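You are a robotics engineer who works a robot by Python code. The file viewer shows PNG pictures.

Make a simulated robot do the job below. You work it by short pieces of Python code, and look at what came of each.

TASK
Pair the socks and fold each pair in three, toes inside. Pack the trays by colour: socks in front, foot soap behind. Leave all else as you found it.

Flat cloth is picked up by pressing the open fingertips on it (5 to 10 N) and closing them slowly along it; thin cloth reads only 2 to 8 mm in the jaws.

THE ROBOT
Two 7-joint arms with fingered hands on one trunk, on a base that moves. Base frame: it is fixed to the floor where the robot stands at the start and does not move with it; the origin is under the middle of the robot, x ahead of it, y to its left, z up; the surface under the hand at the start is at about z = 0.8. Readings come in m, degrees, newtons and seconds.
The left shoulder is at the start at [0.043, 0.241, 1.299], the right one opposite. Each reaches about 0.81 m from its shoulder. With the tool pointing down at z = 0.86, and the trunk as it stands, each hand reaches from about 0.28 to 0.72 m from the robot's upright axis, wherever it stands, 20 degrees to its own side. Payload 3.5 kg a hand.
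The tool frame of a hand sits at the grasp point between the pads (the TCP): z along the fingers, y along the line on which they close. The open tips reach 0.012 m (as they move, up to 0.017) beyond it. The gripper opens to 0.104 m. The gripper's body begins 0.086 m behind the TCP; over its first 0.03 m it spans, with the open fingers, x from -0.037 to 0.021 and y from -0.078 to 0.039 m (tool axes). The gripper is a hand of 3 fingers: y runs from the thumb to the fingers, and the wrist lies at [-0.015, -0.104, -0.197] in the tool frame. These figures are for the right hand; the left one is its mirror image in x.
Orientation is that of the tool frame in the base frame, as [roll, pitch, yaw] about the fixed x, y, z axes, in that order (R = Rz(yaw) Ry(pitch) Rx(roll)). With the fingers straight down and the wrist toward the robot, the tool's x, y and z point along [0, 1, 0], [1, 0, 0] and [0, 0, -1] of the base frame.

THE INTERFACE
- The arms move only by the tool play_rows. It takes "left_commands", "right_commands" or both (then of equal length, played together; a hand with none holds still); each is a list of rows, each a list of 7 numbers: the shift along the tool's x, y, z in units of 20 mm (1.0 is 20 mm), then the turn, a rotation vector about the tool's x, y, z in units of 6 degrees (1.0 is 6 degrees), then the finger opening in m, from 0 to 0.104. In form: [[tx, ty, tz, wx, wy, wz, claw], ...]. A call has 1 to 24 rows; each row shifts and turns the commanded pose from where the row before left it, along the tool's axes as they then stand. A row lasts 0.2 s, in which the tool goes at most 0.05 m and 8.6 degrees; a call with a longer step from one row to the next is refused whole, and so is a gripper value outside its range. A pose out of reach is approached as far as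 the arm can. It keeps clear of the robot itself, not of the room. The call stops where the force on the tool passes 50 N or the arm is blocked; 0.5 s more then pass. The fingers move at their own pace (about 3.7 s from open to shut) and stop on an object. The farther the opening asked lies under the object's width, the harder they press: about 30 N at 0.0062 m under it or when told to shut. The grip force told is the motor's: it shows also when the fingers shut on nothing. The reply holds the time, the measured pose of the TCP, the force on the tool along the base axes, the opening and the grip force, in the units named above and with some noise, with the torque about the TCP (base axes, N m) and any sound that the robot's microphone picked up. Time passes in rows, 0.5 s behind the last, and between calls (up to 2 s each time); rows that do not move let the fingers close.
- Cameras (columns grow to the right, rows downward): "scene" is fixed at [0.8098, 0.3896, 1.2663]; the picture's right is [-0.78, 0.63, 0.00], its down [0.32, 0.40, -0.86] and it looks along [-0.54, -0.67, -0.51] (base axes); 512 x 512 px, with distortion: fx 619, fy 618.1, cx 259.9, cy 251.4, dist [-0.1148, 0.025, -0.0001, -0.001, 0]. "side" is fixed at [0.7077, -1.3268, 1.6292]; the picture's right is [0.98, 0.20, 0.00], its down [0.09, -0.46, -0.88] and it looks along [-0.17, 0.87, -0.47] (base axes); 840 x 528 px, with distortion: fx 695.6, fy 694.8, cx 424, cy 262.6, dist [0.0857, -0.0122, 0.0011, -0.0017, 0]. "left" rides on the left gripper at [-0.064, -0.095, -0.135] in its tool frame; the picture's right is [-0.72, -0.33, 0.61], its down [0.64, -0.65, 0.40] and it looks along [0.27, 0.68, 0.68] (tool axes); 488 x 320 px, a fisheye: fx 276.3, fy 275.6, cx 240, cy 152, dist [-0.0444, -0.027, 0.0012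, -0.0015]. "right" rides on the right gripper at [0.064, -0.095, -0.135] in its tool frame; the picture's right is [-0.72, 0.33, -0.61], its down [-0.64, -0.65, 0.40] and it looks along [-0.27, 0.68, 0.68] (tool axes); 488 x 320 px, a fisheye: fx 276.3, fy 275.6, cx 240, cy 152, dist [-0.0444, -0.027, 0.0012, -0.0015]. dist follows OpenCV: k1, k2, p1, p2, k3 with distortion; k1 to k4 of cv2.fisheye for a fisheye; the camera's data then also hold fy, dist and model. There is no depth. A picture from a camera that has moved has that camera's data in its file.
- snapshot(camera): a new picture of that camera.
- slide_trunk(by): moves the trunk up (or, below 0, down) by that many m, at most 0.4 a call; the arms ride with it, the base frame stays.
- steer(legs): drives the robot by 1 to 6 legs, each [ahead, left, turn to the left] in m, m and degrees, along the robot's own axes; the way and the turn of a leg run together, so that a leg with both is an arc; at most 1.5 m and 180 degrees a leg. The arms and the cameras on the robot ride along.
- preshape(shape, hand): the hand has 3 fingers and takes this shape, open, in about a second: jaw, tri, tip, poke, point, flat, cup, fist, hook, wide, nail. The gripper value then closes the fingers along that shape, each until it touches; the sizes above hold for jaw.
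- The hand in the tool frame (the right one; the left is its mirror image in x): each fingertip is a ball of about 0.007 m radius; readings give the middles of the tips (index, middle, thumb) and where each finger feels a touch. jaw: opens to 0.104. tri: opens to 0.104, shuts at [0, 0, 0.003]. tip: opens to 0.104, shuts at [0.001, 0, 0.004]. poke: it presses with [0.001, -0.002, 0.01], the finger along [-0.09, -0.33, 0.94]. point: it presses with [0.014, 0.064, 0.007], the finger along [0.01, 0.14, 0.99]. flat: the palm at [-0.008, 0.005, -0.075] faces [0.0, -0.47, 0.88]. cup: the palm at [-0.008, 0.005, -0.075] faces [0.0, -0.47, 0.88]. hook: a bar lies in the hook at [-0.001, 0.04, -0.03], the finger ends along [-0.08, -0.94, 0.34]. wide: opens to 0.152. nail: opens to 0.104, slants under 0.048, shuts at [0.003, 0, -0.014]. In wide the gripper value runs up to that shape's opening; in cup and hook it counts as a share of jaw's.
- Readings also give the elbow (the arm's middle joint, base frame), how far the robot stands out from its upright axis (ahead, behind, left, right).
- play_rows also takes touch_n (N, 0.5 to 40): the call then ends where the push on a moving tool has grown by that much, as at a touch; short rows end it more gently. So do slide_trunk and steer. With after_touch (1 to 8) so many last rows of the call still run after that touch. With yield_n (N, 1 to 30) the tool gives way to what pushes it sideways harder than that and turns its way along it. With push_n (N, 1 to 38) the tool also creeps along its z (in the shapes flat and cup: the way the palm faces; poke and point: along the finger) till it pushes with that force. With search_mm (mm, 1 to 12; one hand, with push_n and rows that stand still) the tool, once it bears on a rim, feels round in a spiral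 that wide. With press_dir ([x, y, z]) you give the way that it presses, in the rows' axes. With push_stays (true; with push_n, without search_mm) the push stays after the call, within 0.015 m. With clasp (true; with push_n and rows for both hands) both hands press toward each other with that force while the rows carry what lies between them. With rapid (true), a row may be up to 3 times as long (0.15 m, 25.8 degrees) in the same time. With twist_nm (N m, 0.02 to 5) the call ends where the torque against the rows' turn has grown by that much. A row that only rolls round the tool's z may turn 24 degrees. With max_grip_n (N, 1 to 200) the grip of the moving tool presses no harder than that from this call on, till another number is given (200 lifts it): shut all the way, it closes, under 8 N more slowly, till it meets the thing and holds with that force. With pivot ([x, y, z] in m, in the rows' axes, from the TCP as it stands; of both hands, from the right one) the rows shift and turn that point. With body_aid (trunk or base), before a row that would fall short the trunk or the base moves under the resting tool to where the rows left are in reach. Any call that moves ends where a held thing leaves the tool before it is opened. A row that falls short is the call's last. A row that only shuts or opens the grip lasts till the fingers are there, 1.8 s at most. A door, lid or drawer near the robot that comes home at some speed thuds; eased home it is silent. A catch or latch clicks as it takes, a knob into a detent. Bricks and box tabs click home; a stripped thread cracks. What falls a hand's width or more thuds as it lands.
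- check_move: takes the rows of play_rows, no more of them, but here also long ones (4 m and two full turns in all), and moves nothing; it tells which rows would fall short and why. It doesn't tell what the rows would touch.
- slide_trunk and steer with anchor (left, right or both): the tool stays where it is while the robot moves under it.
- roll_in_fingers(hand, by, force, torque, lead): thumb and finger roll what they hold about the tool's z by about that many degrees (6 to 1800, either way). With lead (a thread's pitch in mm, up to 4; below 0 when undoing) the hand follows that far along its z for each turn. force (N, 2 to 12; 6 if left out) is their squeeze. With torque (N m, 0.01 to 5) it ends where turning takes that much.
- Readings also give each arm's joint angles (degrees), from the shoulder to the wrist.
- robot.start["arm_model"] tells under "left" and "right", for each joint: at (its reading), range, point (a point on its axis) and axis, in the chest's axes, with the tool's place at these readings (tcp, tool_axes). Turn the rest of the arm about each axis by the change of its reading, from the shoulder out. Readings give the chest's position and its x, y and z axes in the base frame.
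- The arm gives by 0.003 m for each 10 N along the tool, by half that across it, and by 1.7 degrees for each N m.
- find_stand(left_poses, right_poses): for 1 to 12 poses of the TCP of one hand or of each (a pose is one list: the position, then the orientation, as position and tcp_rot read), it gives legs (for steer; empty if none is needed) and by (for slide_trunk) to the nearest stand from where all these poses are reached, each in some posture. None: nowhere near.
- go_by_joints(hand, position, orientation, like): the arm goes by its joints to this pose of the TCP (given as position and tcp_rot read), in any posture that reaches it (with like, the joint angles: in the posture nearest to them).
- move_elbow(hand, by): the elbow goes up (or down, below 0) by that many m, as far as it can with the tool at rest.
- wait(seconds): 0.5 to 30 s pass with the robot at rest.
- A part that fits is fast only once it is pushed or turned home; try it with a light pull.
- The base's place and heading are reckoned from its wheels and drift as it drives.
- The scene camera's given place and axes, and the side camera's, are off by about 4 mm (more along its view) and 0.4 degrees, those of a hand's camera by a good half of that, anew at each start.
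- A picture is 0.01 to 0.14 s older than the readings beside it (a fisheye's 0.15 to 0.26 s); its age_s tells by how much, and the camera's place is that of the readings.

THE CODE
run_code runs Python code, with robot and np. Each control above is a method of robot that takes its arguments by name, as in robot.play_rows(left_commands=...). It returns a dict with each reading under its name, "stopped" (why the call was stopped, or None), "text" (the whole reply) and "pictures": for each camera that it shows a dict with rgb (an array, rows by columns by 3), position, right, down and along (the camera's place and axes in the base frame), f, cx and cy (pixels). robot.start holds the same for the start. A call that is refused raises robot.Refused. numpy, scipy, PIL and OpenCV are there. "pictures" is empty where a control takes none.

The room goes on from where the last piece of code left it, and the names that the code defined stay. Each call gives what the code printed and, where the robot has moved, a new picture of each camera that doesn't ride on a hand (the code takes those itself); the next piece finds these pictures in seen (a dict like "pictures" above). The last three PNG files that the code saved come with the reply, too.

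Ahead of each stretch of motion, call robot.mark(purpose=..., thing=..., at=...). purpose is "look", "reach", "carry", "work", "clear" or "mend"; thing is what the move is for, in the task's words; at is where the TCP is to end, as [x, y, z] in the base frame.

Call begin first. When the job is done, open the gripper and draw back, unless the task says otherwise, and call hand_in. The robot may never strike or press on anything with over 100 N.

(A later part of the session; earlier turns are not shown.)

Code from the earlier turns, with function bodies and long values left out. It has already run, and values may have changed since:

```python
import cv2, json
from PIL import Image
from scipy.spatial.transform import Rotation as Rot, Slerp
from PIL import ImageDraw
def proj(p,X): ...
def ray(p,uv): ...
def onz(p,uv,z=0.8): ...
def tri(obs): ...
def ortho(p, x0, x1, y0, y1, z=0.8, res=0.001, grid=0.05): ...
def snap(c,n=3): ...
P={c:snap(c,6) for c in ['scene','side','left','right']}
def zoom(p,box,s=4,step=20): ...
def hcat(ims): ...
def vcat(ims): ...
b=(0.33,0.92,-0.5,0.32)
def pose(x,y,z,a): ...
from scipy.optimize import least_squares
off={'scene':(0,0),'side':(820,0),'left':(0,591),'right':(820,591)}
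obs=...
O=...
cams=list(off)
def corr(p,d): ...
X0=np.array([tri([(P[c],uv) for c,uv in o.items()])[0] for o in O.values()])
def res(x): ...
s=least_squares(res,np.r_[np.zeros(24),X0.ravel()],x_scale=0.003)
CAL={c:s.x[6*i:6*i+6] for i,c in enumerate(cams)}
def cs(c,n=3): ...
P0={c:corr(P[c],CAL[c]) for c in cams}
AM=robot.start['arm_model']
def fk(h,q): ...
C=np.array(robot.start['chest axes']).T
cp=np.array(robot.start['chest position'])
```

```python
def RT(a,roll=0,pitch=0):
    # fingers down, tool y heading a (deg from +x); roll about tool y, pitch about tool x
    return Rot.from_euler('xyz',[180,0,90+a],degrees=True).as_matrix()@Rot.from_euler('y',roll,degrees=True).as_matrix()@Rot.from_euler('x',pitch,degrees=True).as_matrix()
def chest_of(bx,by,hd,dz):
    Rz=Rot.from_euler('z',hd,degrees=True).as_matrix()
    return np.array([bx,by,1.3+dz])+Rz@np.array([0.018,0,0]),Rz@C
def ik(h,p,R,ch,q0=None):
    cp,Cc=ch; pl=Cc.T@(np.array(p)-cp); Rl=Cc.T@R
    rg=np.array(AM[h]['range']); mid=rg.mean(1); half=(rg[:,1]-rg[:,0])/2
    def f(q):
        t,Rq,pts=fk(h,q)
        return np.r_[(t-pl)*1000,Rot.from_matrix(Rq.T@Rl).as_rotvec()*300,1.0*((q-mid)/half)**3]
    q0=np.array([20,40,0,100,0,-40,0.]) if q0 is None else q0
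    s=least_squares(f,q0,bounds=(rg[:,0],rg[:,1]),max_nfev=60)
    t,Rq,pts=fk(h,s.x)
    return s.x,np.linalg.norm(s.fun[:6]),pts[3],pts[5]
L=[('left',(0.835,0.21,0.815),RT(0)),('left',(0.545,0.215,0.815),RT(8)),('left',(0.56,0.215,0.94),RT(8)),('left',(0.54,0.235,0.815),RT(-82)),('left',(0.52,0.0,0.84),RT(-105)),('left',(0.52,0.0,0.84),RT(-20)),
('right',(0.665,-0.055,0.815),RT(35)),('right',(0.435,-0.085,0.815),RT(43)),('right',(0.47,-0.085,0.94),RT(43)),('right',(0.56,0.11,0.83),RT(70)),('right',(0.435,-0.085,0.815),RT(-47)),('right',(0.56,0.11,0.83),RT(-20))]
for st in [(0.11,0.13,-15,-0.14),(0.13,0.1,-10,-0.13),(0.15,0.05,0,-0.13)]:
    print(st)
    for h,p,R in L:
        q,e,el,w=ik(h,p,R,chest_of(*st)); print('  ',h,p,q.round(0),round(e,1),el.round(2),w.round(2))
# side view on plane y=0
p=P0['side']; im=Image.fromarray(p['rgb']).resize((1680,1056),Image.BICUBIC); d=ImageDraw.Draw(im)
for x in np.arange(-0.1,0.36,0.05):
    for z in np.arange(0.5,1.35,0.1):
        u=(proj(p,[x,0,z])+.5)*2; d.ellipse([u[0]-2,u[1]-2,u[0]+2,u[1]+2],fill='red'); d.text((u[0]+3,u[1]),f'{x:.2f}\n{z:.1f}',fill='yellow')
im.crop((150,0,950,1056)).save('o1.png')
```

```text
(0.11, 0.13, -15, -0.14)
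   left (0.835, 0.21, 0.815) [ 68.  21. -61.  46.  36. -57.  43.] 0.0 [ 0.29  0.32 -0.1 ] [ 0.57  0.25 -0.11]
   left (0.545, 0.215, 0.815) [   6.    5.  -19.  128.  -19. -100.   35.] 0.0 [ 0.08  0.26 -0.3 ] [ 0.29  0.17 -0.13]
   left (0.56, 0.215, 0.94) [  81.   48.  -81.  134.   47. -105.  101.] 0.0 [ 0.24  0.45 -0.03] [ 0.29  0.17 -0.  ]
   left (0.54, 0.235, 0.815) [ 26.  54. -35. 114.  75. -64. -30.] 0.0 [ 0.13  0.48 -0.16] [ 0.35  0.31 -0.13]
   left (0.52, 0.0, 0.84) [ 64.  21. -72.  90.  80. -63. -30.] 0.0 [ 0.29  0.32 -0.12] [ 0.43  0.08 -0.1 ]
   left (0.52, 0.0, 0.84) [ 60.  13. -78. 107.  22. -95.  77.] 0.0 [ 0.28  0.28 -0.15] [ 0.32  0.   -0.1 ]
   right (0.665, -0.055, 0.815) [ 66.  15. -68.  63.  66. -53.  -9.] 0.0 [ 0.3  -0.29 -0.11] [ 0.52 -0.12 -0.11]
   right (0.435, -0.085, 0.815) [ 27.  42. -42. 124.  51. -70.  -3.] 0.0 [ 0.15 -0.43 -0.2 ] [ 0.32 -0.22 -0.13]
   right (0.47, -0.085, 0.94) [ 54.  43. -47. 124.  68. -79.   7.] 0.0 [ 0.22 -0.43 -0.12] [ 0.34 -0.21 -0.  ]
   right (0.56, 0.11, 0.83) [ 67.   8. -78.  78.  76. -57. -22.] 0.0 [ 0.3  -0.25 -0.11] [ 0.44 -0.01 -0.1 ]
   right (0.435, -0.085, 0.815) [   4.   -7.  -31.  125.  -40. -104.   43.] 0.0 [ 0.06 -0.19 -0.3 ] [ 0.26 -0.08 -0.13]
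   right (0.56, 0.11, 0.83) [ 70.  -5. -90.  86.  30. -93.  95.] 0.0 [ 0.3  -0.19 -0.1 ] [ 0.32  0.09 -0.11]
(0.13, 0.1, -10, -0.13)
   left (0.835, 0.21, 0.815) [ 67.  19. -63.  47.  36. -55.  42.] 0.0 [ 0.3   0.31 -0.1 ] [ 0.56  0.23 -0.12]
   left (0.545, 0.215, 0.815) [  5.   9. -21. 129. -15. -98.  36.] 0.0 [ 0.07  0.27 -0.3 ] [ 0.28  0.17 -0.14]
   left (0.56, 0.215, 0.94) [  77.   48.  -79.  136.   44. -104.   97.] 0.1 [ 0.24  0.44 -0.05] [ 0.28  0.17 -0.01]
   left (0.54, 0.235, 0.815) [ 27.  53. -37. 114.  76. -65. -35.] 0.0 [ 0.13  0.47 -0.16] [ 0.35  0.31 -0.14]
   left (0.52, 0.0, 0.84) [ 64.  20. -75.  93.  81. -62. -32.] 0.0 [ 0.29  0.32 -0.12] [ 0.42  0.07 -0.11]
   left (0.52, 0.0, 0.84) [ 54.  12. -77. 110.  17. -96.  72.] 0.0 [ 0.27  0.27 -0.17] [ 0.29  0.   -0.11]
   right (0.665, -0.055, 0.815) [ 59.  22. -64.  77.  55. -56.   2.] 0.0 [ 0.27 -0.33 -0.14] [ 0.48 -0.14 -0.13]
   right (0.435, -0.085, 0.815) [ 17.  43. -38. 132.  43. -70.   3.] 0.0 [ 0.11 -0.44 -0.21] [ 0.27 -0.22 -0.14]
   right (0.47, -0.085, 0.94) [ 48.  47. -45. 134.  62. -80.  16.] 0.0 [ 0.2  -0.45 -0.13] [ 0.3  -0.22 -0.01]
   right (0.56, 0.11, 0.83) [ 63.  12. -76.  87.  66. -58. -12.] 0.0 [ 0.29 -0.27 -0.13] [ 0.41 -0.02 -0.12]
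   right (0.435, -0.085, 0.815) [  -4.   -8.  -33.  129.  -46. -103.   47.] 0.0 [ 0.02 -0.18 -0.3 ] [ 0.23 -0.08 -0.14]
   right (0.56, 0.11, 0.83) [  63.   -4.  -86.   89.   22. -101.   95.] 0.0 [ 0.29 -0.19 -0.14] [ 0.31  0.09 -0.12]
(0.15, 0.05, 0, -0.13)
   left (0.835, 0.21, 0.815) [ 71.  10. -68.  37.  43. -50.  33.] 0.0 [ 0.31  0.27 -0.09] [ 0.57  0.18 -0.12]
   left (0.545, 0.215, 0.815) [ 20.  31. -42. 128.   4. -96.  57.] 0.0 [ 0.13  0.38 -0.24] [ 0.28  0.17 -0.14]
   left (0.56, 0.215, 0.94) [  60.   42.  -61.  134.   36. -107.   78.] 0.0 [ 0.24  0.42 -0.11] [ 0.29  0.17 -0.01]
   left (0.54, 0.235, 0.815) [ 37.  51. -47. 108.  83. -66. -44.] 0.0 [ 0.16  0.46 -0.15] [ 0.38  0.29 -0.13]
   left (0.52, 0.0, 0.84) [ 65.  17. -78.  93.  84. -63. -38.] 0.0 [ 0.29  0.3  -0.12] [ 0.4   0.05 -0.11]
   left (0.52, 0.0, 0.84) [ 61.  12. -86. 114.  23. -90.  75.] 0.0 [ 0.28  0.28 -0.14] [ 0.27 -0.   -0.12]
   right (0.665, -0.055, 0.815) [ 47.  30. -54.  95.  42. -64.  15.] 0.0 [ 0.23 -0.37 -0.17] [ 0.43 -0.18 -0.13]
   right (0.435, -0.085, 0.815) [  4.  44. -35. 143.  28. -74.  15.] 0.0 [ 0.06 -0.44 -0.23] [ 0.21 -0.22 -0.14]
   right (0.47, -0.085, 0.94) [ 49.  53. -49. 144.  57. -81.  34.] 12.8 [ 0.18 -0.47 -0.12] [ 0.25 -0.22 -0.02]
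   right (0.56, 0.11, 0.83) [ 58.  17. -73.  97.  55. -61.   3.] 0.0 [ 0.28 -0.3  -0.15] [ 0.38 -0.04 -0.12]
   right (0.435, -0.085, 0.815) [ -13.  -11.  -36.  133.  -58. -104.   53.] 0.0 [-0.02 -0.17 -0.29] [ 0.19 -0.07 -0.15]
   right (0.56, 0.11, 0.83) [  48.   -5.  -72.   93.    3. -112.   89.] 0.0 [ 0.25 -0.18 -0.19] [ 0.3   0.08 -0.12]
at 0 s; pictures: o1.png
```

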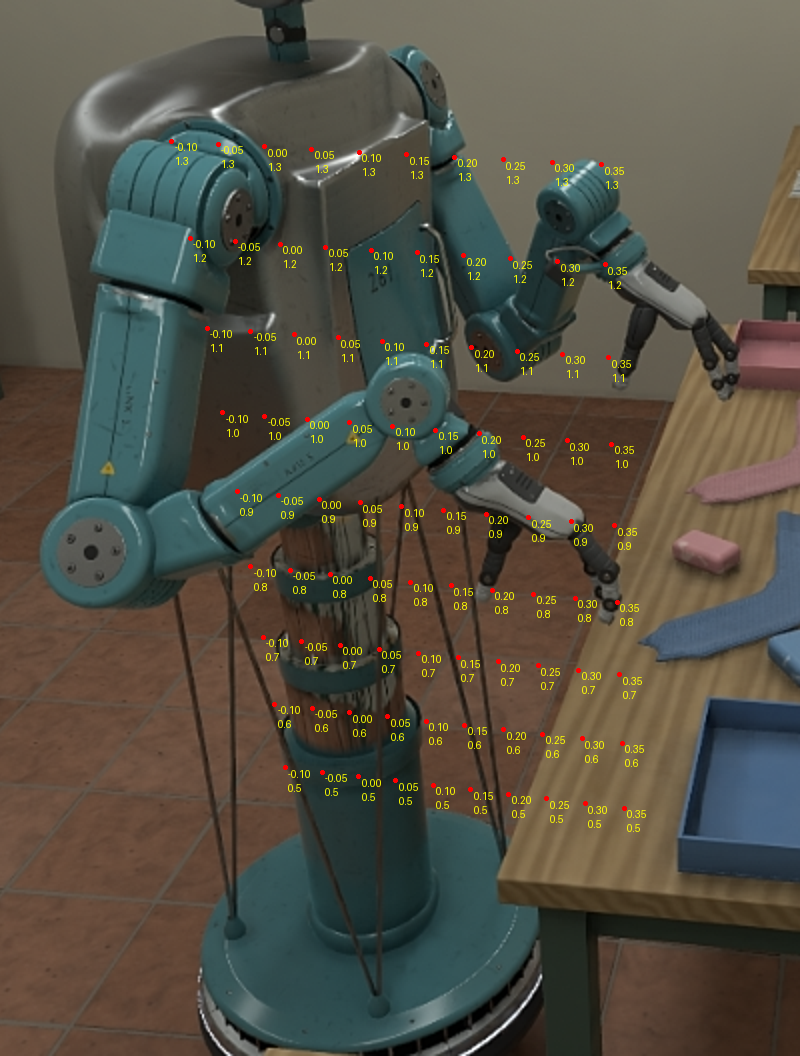

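```python
S=robot.start
CL={'left':0.104,'right':0.104}
def upd(r,show=True,hands=('left','right')):
    global S
    if 'left_position' in r: S=r
    if show:
        print('t',r.get('t'),'stopped:',r['stopped'],'base',r.get('robot x, y, heading'),'chest',r.get('chest position'))
        for h in hands:
            print(' ',h,r[h+'_position'],r[h+'_tcp_rot'],'F',r[h+'_ft_force'],'w',r[h+'_width'],'g',r[h+'_finger_force'],'\n     tips',r[h+'_fingertips'],'q',r[h+'_joint angles'],'el',r[h+'_elbow'])
        ex={k:v for k,v in r.items() if k not in robot.start}
        if ex: print('  ',ex)
    return r
def cur(h):
    return np.array(S[h+'_position'],float),Rot.from_euler('xyz',S[h+'_tcp_rot'],degrees=True).as_matrix()
def torows(p,R,seq):
    rows=[]
    for p2,R2,c in seq:
        t=R.T@(np.array(p2)-p)/0.02; w=np.degrees(Rot.from_matrix(R.T@R2).as_rotvec())/6
        rows.append([*map(float,t),*map(float,w),float(c)]); p,R=np.array(p2),R2
    return rows
from scipy.interpolate import PchipInterpolator
def ease(n,k=0.6):
    u=np.arange(1,n+1)/n
    return (1-k)*u+k*(u*u*(3-2*u))
def path(h,wps,n,ts=None,k=0.6,start=None):
    # wps: list of (pos,R,claw); smooth path through them from the present pose
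    p,R=cur(h) if start is None else start[:2]
    W=[(p,R,CL[h] if start is None else start[2])]+list(wps)
    ps=np.array([w[0] for w in W],float)
    if ts is None:
        d=np.linalg.norm(np.diff(ps,axis=0),axis=1)+1e-4
        a=[np.linalg.norm(Rot.from_matrix(W[i][1].T@W[i+1][1]).as_rotvec())*0.25 for i in range(len(W)-1)]
        ts=np.r_[0,np.cumsum(np.maximum(d,a))]; ts/=ts[-1]
    else: ts=np.r_[0,ts]
    f=PchipInterpolator(ts,ps); sl=Slerp(ts,Rot.from_matrix([w[1] for w in W]))
    u=np.clip(ease(n,k),0,1)
    return [(f(x),sl(x).as_matrix(),float(np.interp(x,ts,[w[2] for w in W]))) for x in u]
def play(left=None,right=None,check=False,show=True,**kw):
    a={}
    if left is not None: a['left_commands']=torows(*cur('left'),left)
    if right is not None: a['right_commands']=torows(*cur('right'),right)
    if check:
        for k,v in a.items():
            v=np.array(v); print(k,'max step',np.linalg.norm(v[:,:3],axis=1).max()*.02,np.linalg.norm(v[:,3:6],axis=1).max()*6)
        r=robot.check_move(**a); print(r['text']); return r
    r=robot.play_rows(**a,**kw)
    if left is not None: CL['left']=left[-1][2]
    if right is not None: CL['right']=right[-1][2]
    return upd(r,show,[h for h,s in (('left',left),('right',right)) if s is not None])
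robot.mark(purpose='reach',thing='far blue sock',at=[0.835,0.21,0.82])
r=upd(robot.steer(legs=[[0.097,0.144,-15]]))
Lp=path('left',[((0.835,0.21,1.0),RT(0),0.055)],12)
Rp=path('right',[((0.665,-0.055,1.0),RT(35),0.05)],12)
play(Lp,Rp,check=True)
```

```text
t 1.8 stopped: None base [0.1111, 0.1293, -14.3] chest [0.1344, 0.1246, 1.2996]
  left [0.5212, 0.1057, 1.0346] [180.0, 0.1, 75.6] F [-0.1, -0.8, -0.1] w 0.1036 g 0.1 
     tips [[-0.0054, 0.058, 0.003], [0.0113, 0.0589, 0.0039], [0.0, -0.0594, 0.0019]] q [23.6, 0.8, -34.6, 129.1, -9.8, -114.2, 29.5] el [0.3314, 0.3078, 1.0248]
  right [0.3897, -0.2409, 0.9715] [-180.0, 0.0, 75.7] F [0.2, 0.3, -0.9] w 0.1035 g 0.2 
     tips [[0.006, 0.0581, 0.0026], [-0.0105, 0.0596, 0.0038], [-0.0009, -0.0591, 0.0016]] q [-6.4, 32.3, 1.5, 138.7, 22.6, -87.4, 22.7] el [0.0385, -0.2693, 1.0422]
left_commands max step 0.03578828598978467 1.5500371772288373
right_commands max step 0.035887707915819814 5.306597222222229
every row is in reach
left fingertips at the last pose, as now bent (base frame): [[0.892, 0.204, 0.997], [0.893, 0.221, 0.996], [0.775, 0.21, 0.998]]
right fingertips at the last pose, as now bent (base frame): [[0.709, -0.017, 0.997], [0.72, -0.031, 0.996], [0.617, -0.089, 0.998]]
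at 2 s; pictures: scene, side
```

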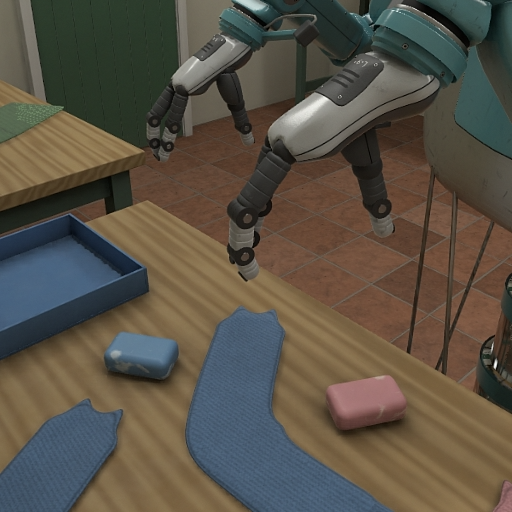

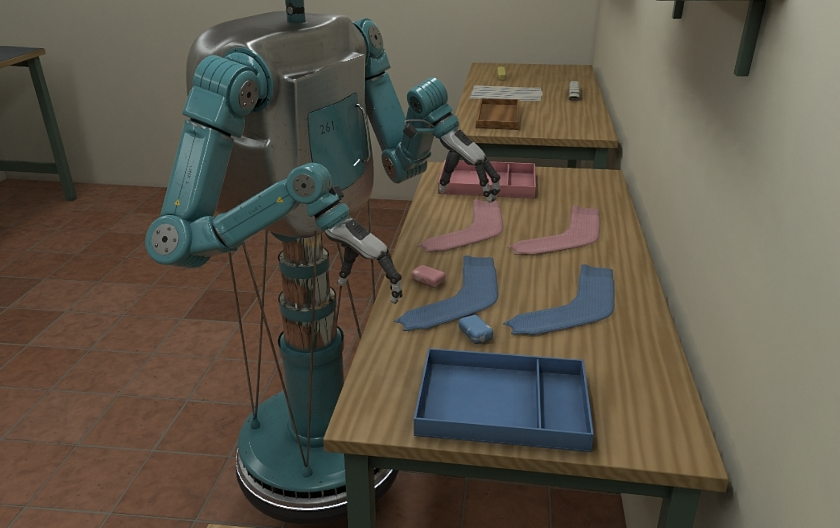

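```python
P1={c:cs(c) for c in ['left','right']}
robot.mark(purpose='reach',thing='far blue sock',at=[0.835,0.21,0.89])
r=play(Lp,Rp)
P2={c:cs(c) for c in ['left','right']}
r=upd(robot.slide_trunk(by=-0.11))
P3={c:cs(c) for c in ['left','right']}
b=(0.36,0.92,-0.2,0.32)
vcat([hcat([ortho(Q[c],*b,z=0.805) for Q in (P1,P2,P3)]) for c in ['left','right']]).save('o1.png')
hcat([zoom(P3[c],(0,0,488,320),2,0) for c in ['left','right']]).save('o2.png')
```

```text
t 4.6 stopped: None base [0.1115, 0.1297, -14.3] chest [0.1343, 0.1246, 1.2997]
  left [0.8353, 0.209, 1.0024] [-179.9, 0.0, 89.9] F [0.4, -0.2, 1.0] w 0.0505 g 0.0 
     tips [[-0.0056, 0.0343, 0.0033], [0.011, 0.0331, 0.0044], [-0.0005, -0.0295, 0.0031]] q [58.8, 10.9, -21.6, 54.7, 8.9, -72.0, 25.7] el [0.4771, 0.3307, 1.1525]
  right [0.6655, -0.0546, 1.0006] [179.9, -0.2, 124.7] F [-0.2, -0.3, 0.2] w 0.0434 g 0.0 
     tips [[0.0053, 0.0262, 0.0036], [-0.011, 0.0289, 0.0024], [0.0007, -0.0269, 0.0018]] q [54.9, 8.5, -38.0, 71.0, 45.5, -73.2, -15.0] el [0.3291, -0.201, 1.1288]
   {"left joints allow a turn about the tool's z of": [50.0, -40.0], "right joints allow a turn about the tool's z of": [120.0, -40.0]}
t 6.8 stopped: None base [0.1114, 0.1297, -14.3] chest [0.1601, 0.118, 1.1908]
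  left [0.8339, 0.2106, 0.8916] [179.9, -0.1, 89.9] F [0.0, -0.4, -0.1] w 0.054 g 0.1 
     tips [[-0.0057, 0.0355, 0.0045], [0.0112, 0.0336, 0.0038], [-0.0003, -0.0347, 0.0028]] q [55.5, 8.2, -12.0, 67.1, 1.8, -78.2, 21.2] el [0.4804, 0.3239, 1.0037]
  right [0.6652, -0.0554, 0.8915] [179.9, -0.1, 124.6] F [0.3, 0.2, 0.0] w 0.0487 g 0.1 
     tips [[0.0053, 0.0316, 0.0038], [-0.0113, 0.0322, 0.0042], [0.0003, -0.0328, 0.0026]] q [54.4, 9.8, -35.9, 80.8, 42.5, -77.4, -11.8] el [0.338, -0.2118, 0.9976]
at 7 s; pictures: scene, side, o1.png, o2.png
```

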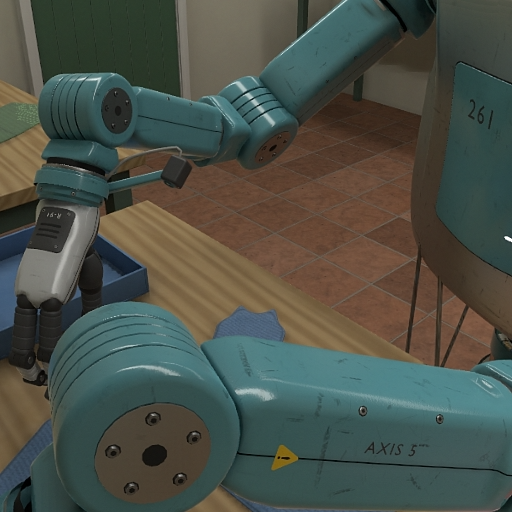

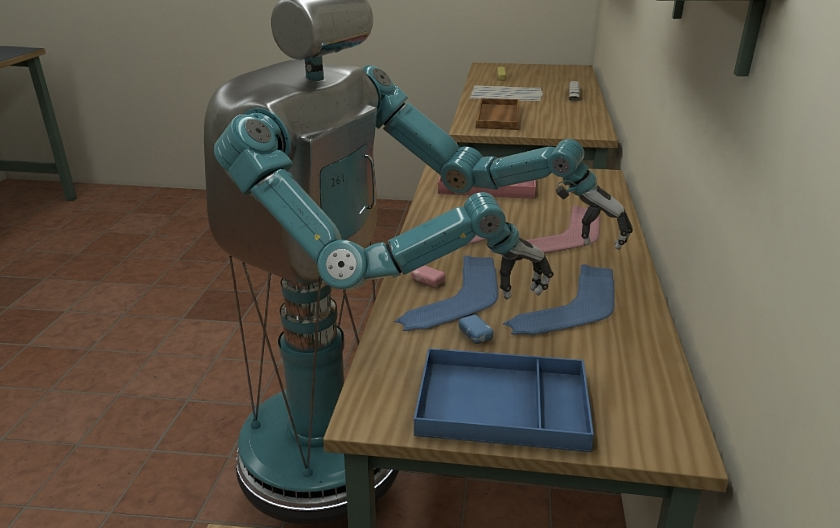

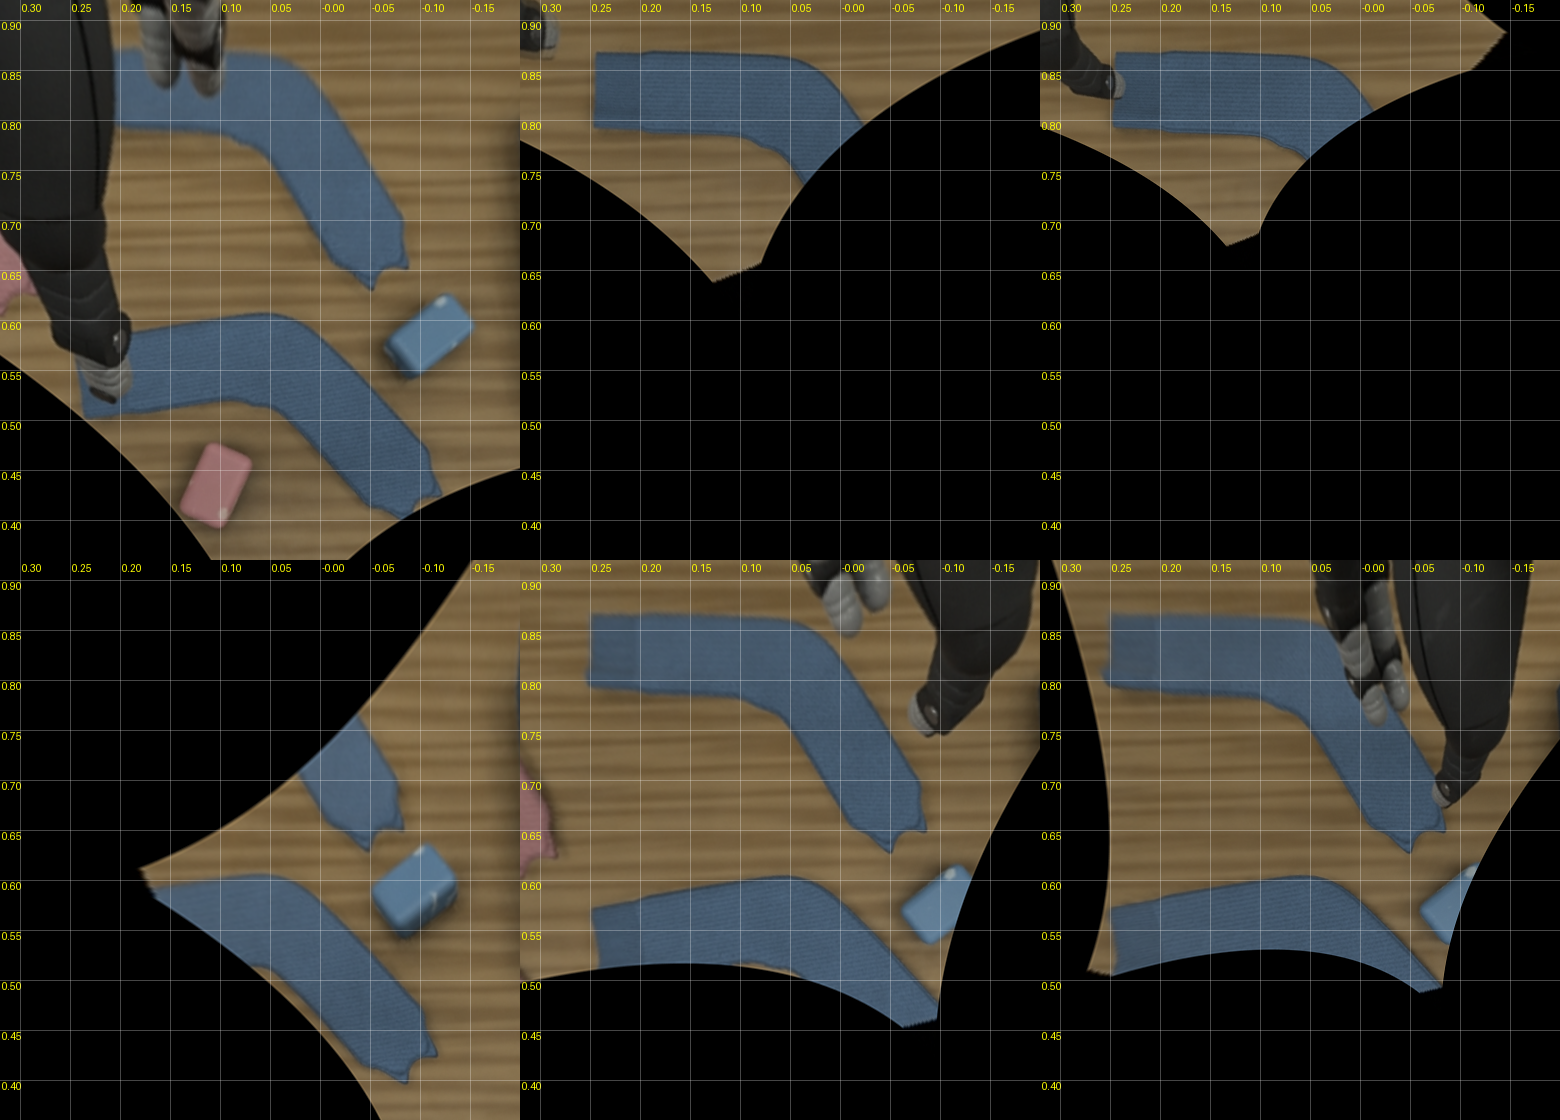

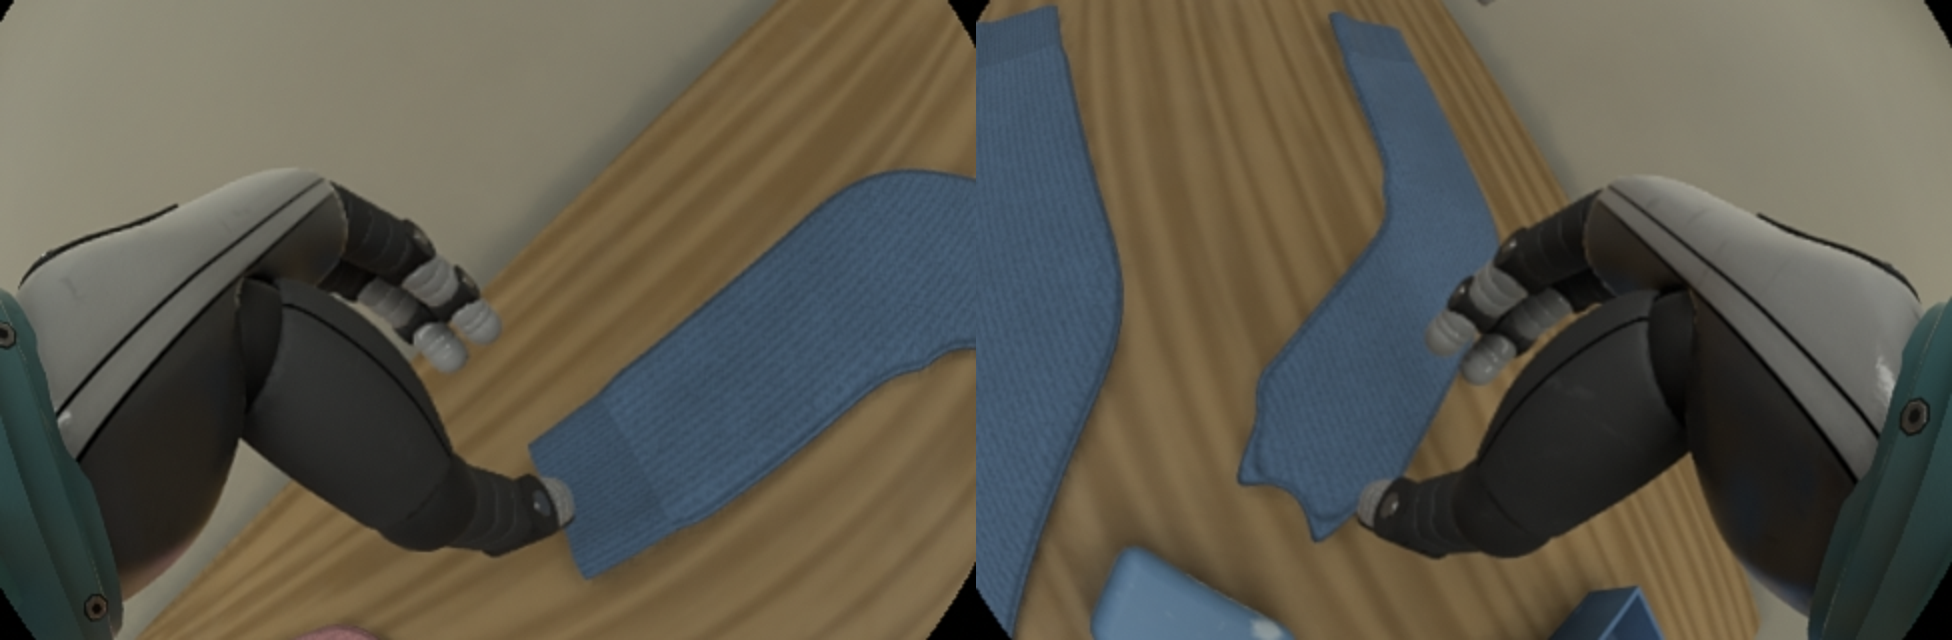

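```python
gL=np.array([0.830,0.218]); gR=np.array([0.682,-0.040]); aL,aR=-2,33
robot.mark(purpose='reach',thing='far blue sock',at=[*gL,0.815])
r=play(path('left',[((*gL,0.824),RT(aL),0.044)],5),path('right',[((*gR,0.824),RT(aR),0.044)],5))
def still(h,claws):
    p,R=cur(h); return [(p,R,c) for c in claws]
r=play(still('left',[0.044]*6),still('right',[0.044]*6),push_n=7)
print(r['text'])
def hv(name='o2.png',s=2):
    Q={c:cs(c,2) for c in ['left','right']}
    hcat([zoom(Q[c],(0,0,488,320),s,0) for c in ['left','right']]).save(name); return Q
Q=hv()
```

```text
t 8.3 stopped: None base [0.1115, 0.1297, -14.3] chest [0.1605, 0.1178, 1.1903]
  left [0.8298, 0.2187, 0.8227] [179.9, -0.2, 88.0] F [-0.3, -0.6, 0.4] w 0.0439 g 0.0 
     tips [[-0.0058, 0.0289, 0.0038], [0.0104, 0.029, 0.0043], [-0.0001, -0.0291, 0.0027]] q [51.3, 11.8, -17.9, 62.0, 6.5, -67.5, 24.0] el [0.4702, 0.3429, 0.9862]
  right [0.6823, -0.0406, 0.8229] [180.0, 0.1, 123.3] F [0.3, 0.1, 0.4] w 0.0441 g 0.1 
     tips [[0.0061, 0.0284, 0.0038], [-0.0116, 0.0285, 0.0042], [0.0004, -0.0293, 0.0025]] q [52.1, 5.4, -38.3, 68.5, 38.9, -66.1, -15.4] el [0.3341, -0.1855, 0.9867]
   {"left joints allow a turn about the tool's z of": [60.0, -50.0], "right joints allow a turn about the tool's z of": [110.0, -40.0]}
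t 10.1 stopped: None base [0.1115, 0.1297, -14.3] chest [0.1582, 0.1174, 1.1898]
  left [0.8314, 0.2177, 0.813] [179.8, -0.1, 88.2] F [-0.3, -0.3, 9.5] w 0.0422 g 0.1 
     tips [[-0.006, 0.0276, 0.0042], [0.0117, 0.0273, 0.0045], [0.001, -0.0297, 0.0036]] q [51.2, 11.5, -18.0, 59.8, 6.2, -65.1, 24.0] el [0.4676, 0.3394, 0.9942]
  right [0.6831, -0.04, 0.8135] [179.7, 0.2, 123.3] F [-0.6, -0.3, 5.0] w 0.0441 g 0.0 
     tips [[0.0061, 0.0284, 0.0038], [-0.0116, 0.0285, 0.0042], [0.0003, -0.0309, 0.0028]] q [51.7, 5.0, -38.4, 66.8, 38.8, -64.1, -16.3] el [0.3324, -0.1854, 0.9852]
   {'left_mean force': [-0.22, 0.25, 3.67], 'right_mean force': [-0.03, -0.54, 2.95], "left joints allow a turn about the tool's z of": [50.0, -50.0], "right joints allow a turn about the tool's z of": [100.0, -40.0]}
t: 10.1
left_position: [0.8314, 0.2177, 0.813]
left_tcp_rot: [179.8, -0.1, 88.2]
left_ft_force: [-0.3, -0.3, 9.5]
left_mean force: [-0.22, 0.25, 3.67]
left_ft_torque: [0.02, 0.01, 0.0]
left_width: 0.0422
left_finger_force: 0.1
left_shape: jaw
left_fingertips: [[-0.006, 0.0276, 0.0042], [0.0117, 0.0273, 0.0045], [0.001, -0.0297, 0.0036]]
left_joint angles: [51.2, 11.5, -18.0, 59.8, 6.2, -65.1, 24.0]
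left_elbow: [0.4676, 0.3394, 0.9942]
right_position: [0.6831, -0.04, 0.8135]
right_tcp_rot: [179.7, 0.2, 123.3]
right_ft_force: [-0.6, -0.3, 5.0]
right_mean force: [-0.03, -0.54, 2.95]
right_ft_torque: [0.04, 0.0, 0.0]
right_width: 0.0441
right_finger_force: 0.0
right_shape: jaw
right_fingertips: [[0.0061, 0.0284, 0.0038], [-0.0116, 0.0285, 0.0042], [0.0003, -0.0309, 0.0028]]
right_joint angles: [51.7, 5.0, -38.4, 66.8, 38.8, -64.1, -16.3]
right_elbow: [0.3324, -0.1854, 0.9852]
left joints allow a turn about the tool's z of: [50.0, -50.0]
right joints allow a turn about the tool's z of: [100.0, -40.0]
trunk travel left (down, up): [-0.285, 0.469]
robot x, y, heading: [0.1115, 0.1297, -14.3]
stands out: [0.737, 0.24, 0.354, 0.323]
chest position: [0.1582, 0.1174, 1.1898]
chest axes: [[0.9591, -0.2469, -0.1387], [0.2493, 0.9684, 0.0003], [0.1342, -0.0349, 0.9903]]
at 10 s; pictures: scene, side, o2.png
```

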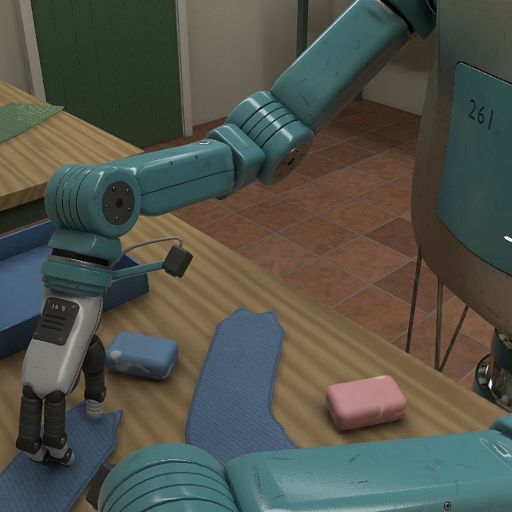

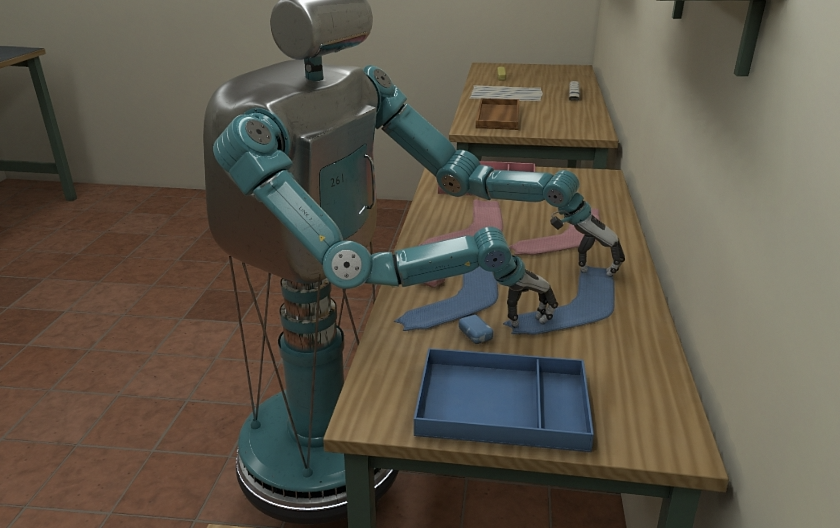

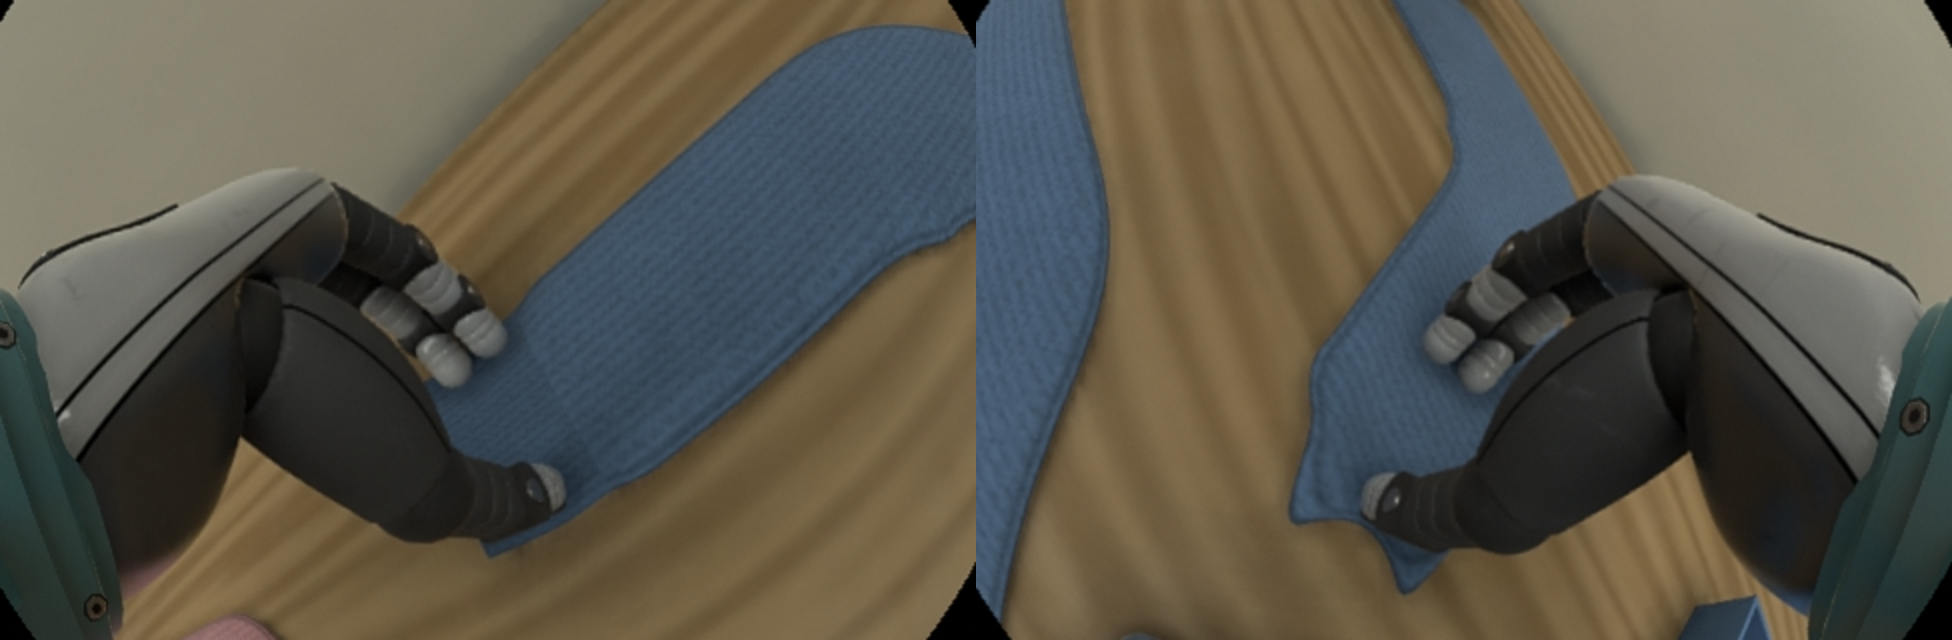

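```python
robot.mark(purpose='reach',thing='far blue sock',at=[*gL,0.813])
cl=[0.040,0.036,0.032,0.028,0.024,0.020,0.016,0.012,0.0,0.0,0.0]
r=play(still('left',cl),still('right',cl),push_n=7,max_grip_n=15)
Q=hv()
def sv(box=(380,170,660,400),s=4,name='o3.png'):
    p=cs('side',3); zoom(p,box,s,0).save(name); return p
ps=sv()
```

```text
t 14.8 stopped: None base [0.1115, 0.1297, -14.3] chest [0.1585, 0.1175, 1.1898]
  left [0.8301, 0.2175, 0.8114] [179.6, -0.1, 88.2] F [0.7, 0.9, 8.2] w 0.008 g 14.6 
     tips [[-0.006, 0.0088, 0.003], [0.0104, 0.0074, 0.0032], [-0.0017, -0.0066, 0.0014]] q [51.0, 11.5, -18.0, 60.0, 6.0, -64.8, 24.2] el [0.4644, 0.338, 0.9901]
  right [0.6836, -0.0386, 0.8125] [179.4, 0.2, 123.3] F [0.5, 0.8, 7.7] w 0.0095 g 15.4 
     tips [[0.0068, 0.0097, 0.0021], [-0.0109, 0.0107, 0.0021], [0.0011, -0.0029, 0.0001]] q [51.5, 5.0, -38.4, 66.7, 38.9, -63.7, -16.6] el [0.337, -0.1841, 0.9825]
   {'left_mean force': [0.33, -0.07, 6.72], 'right_mean force': [0.75, 0.45, 6.6], "left joints allow a turn about the tool's z of": [50.0, -50.0], "right joints allow a turn about the tool's z of": [100.0, -40.0]}
at 15 s; pictures: scene, side, o2.png, o3.png
```

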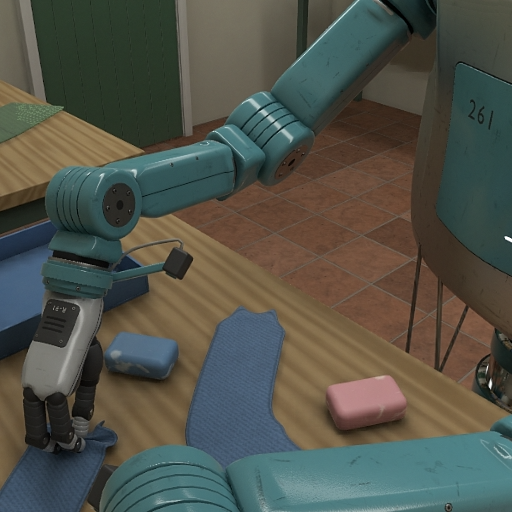

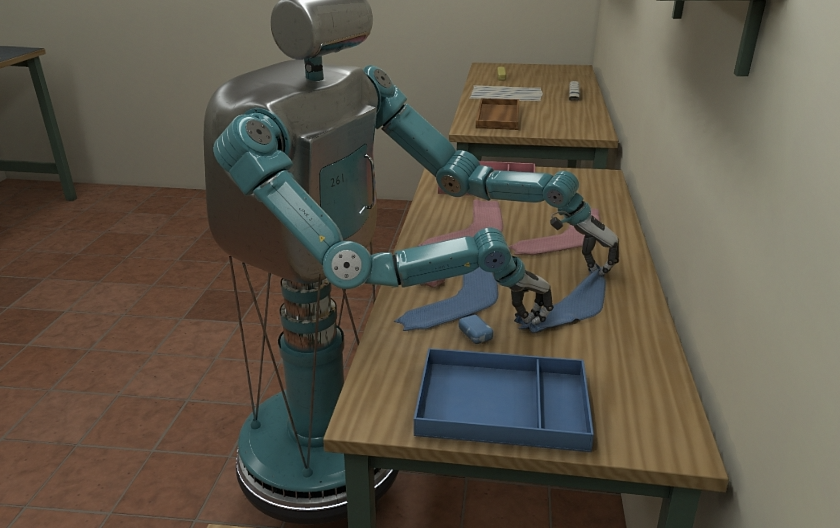

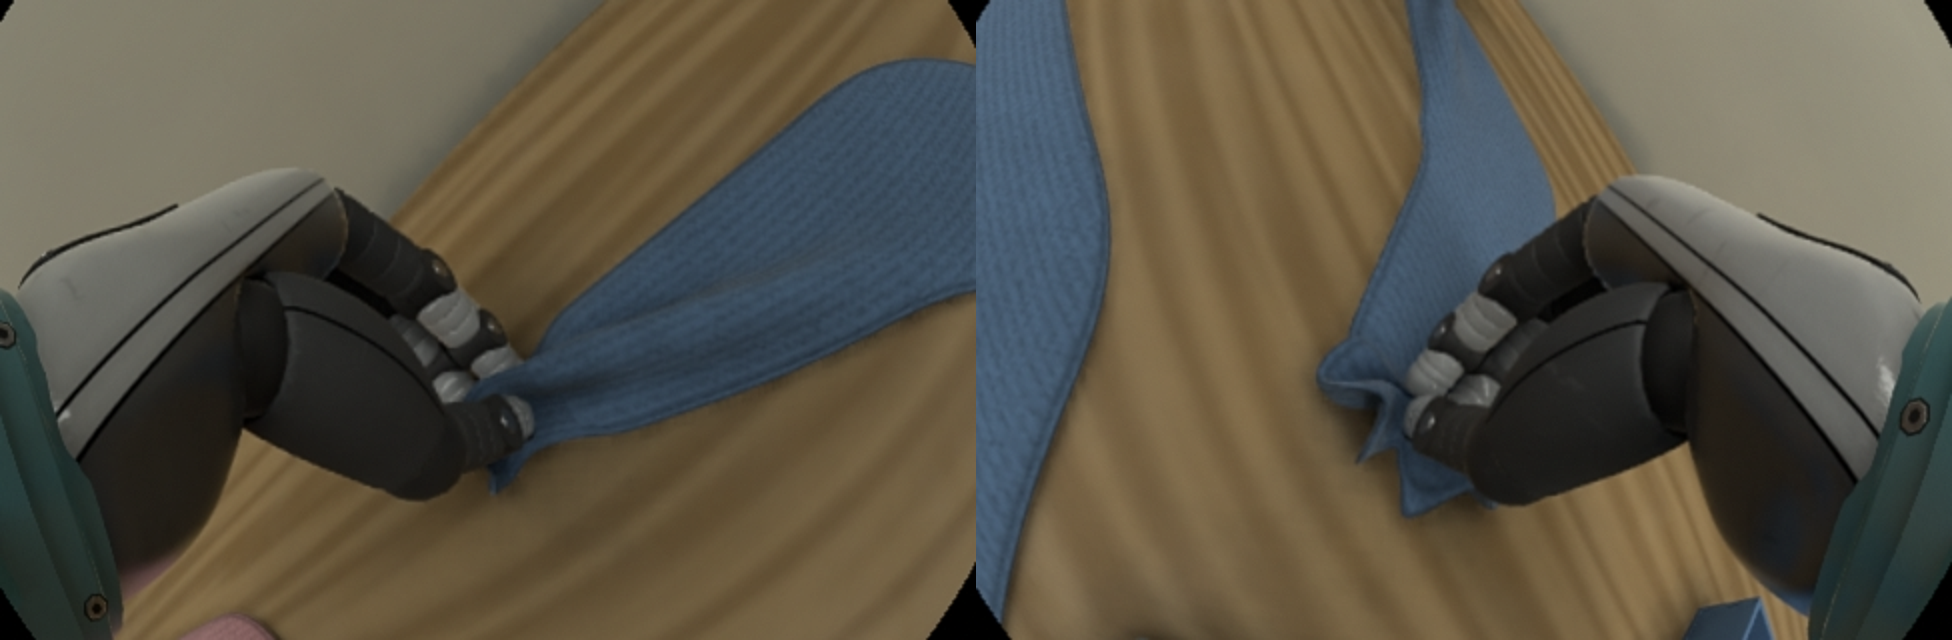

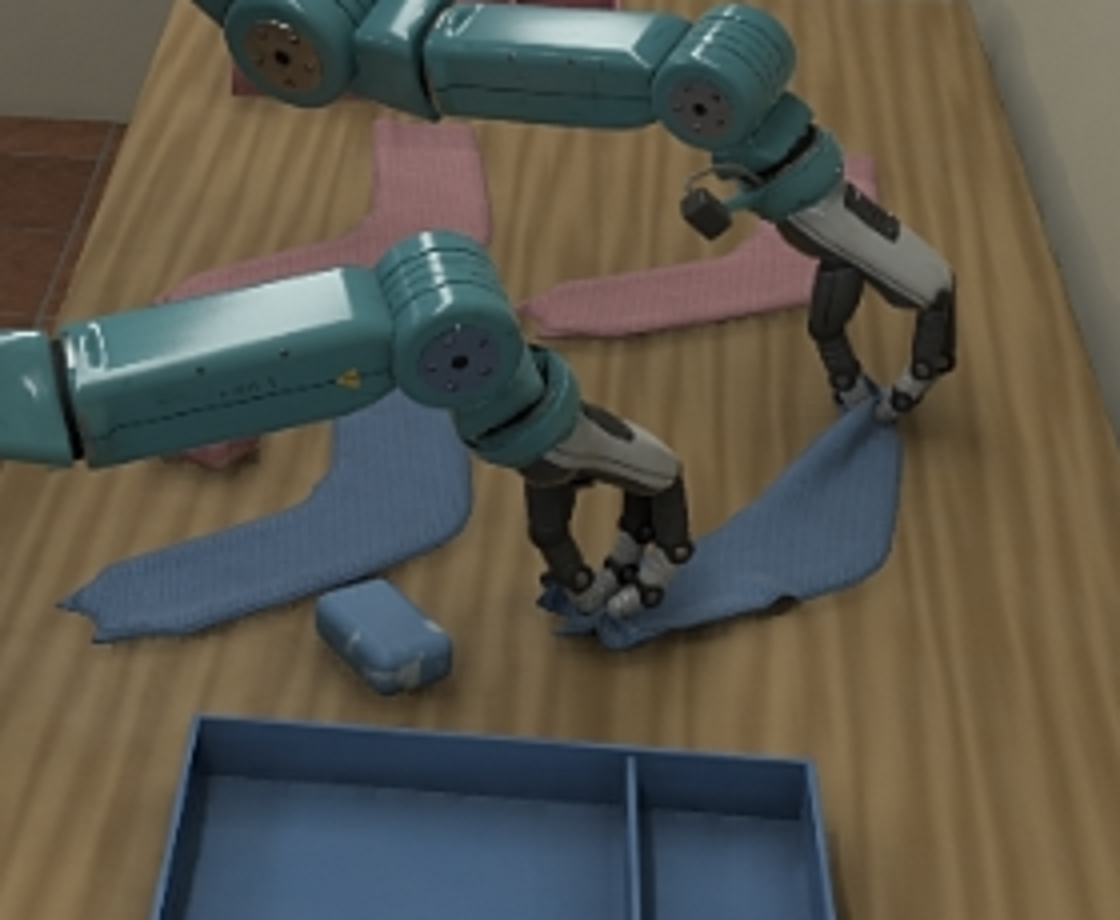

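```python
def dirv(a): return np.array([np.cos(np.radians(a)),np.sin(np.radians(a))])
tL=np.array([0.5424,0.2145]); tR=np.array([0.463,-0.052]); nn=np.array([0.958,-0.286])
robot.mark(purpose='carry',thing='far blue sock',at=[*tL,0.82])
ts=[0.4,1.0]
Lp=path('left',[((0.815,0.215,0.915),RT(0),0),((*(tL+0.11*nn),0.925),RT(9),0)],16,ts)
Rp=path('right',[((0.692,-0.034,0.915),RT(35),0),((*(tR+0.11*nn),0.925),RT(44),0)],16,ts)
play(Lp,Rp,check=True)
r=play(Lp,Rp)
Q=hv(); ps=sv()
```

```text
left_commands max step 0.0240950197709538 1.2143554687500109
right_commands max step 0.019970273280207448 1.2143554687500018
every row is in reach
left fingertips at the last pose, as now bent (base frame): [[0.658, 0.179, 0.919], [0.655, 0.195, 0.919], [0.643, 0.182, 0.921]]
right fingertips at the last pose, as now bent (base frame): [[0.571, -0.074, 0.918], [0.583, -0.086, 0.918], [0.566, -0.086, 0.921]]
t 18.6 stopped: None base [0.1115, 0.1297, -14.3] chest [0.1593, 0.1181, 1.1917]
  left [0.652, 0.1845, 0.9211] [-179.3, 0.2, 98.6] F [0.3, -0.2, -0.5] w 0.0052 g 15.2 
     tips [[-0.0058, 0.0079, 0.0044], [0.011, 0.0066, 0.0019], [-0.0016, -0.0052, 0.0006]] q [37.1, 12.3, -25.5, 116.6, -3.3, -112.5, 44.3] el [0.4113, 0.3555, 0.9438]
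  right [0.5685, -0.0843, 0.9214] [-179.1, -0.3, 133.8] F [-0.2, -0.1, -1.0] w 0.0063 g 14.8 
     tips [[0.0071, 0.0082, 0.0017], [-0.011, 0.0073, 0.0024], [-0.0011, 0.0013, -0.002]] q [48.2, 24.6, -34.3, 106.0, 55.2, -86.5, -10.3] el [0.2835, -0.2761, 0.9905]
   {"left joints allow a turn about the tool's z of": [240.0, -30.0], "right joints allow a turn about the tool's z of": [70.0, -160.0]}
at 20 s; pictures: scene, side, o2.png, o3.png
```

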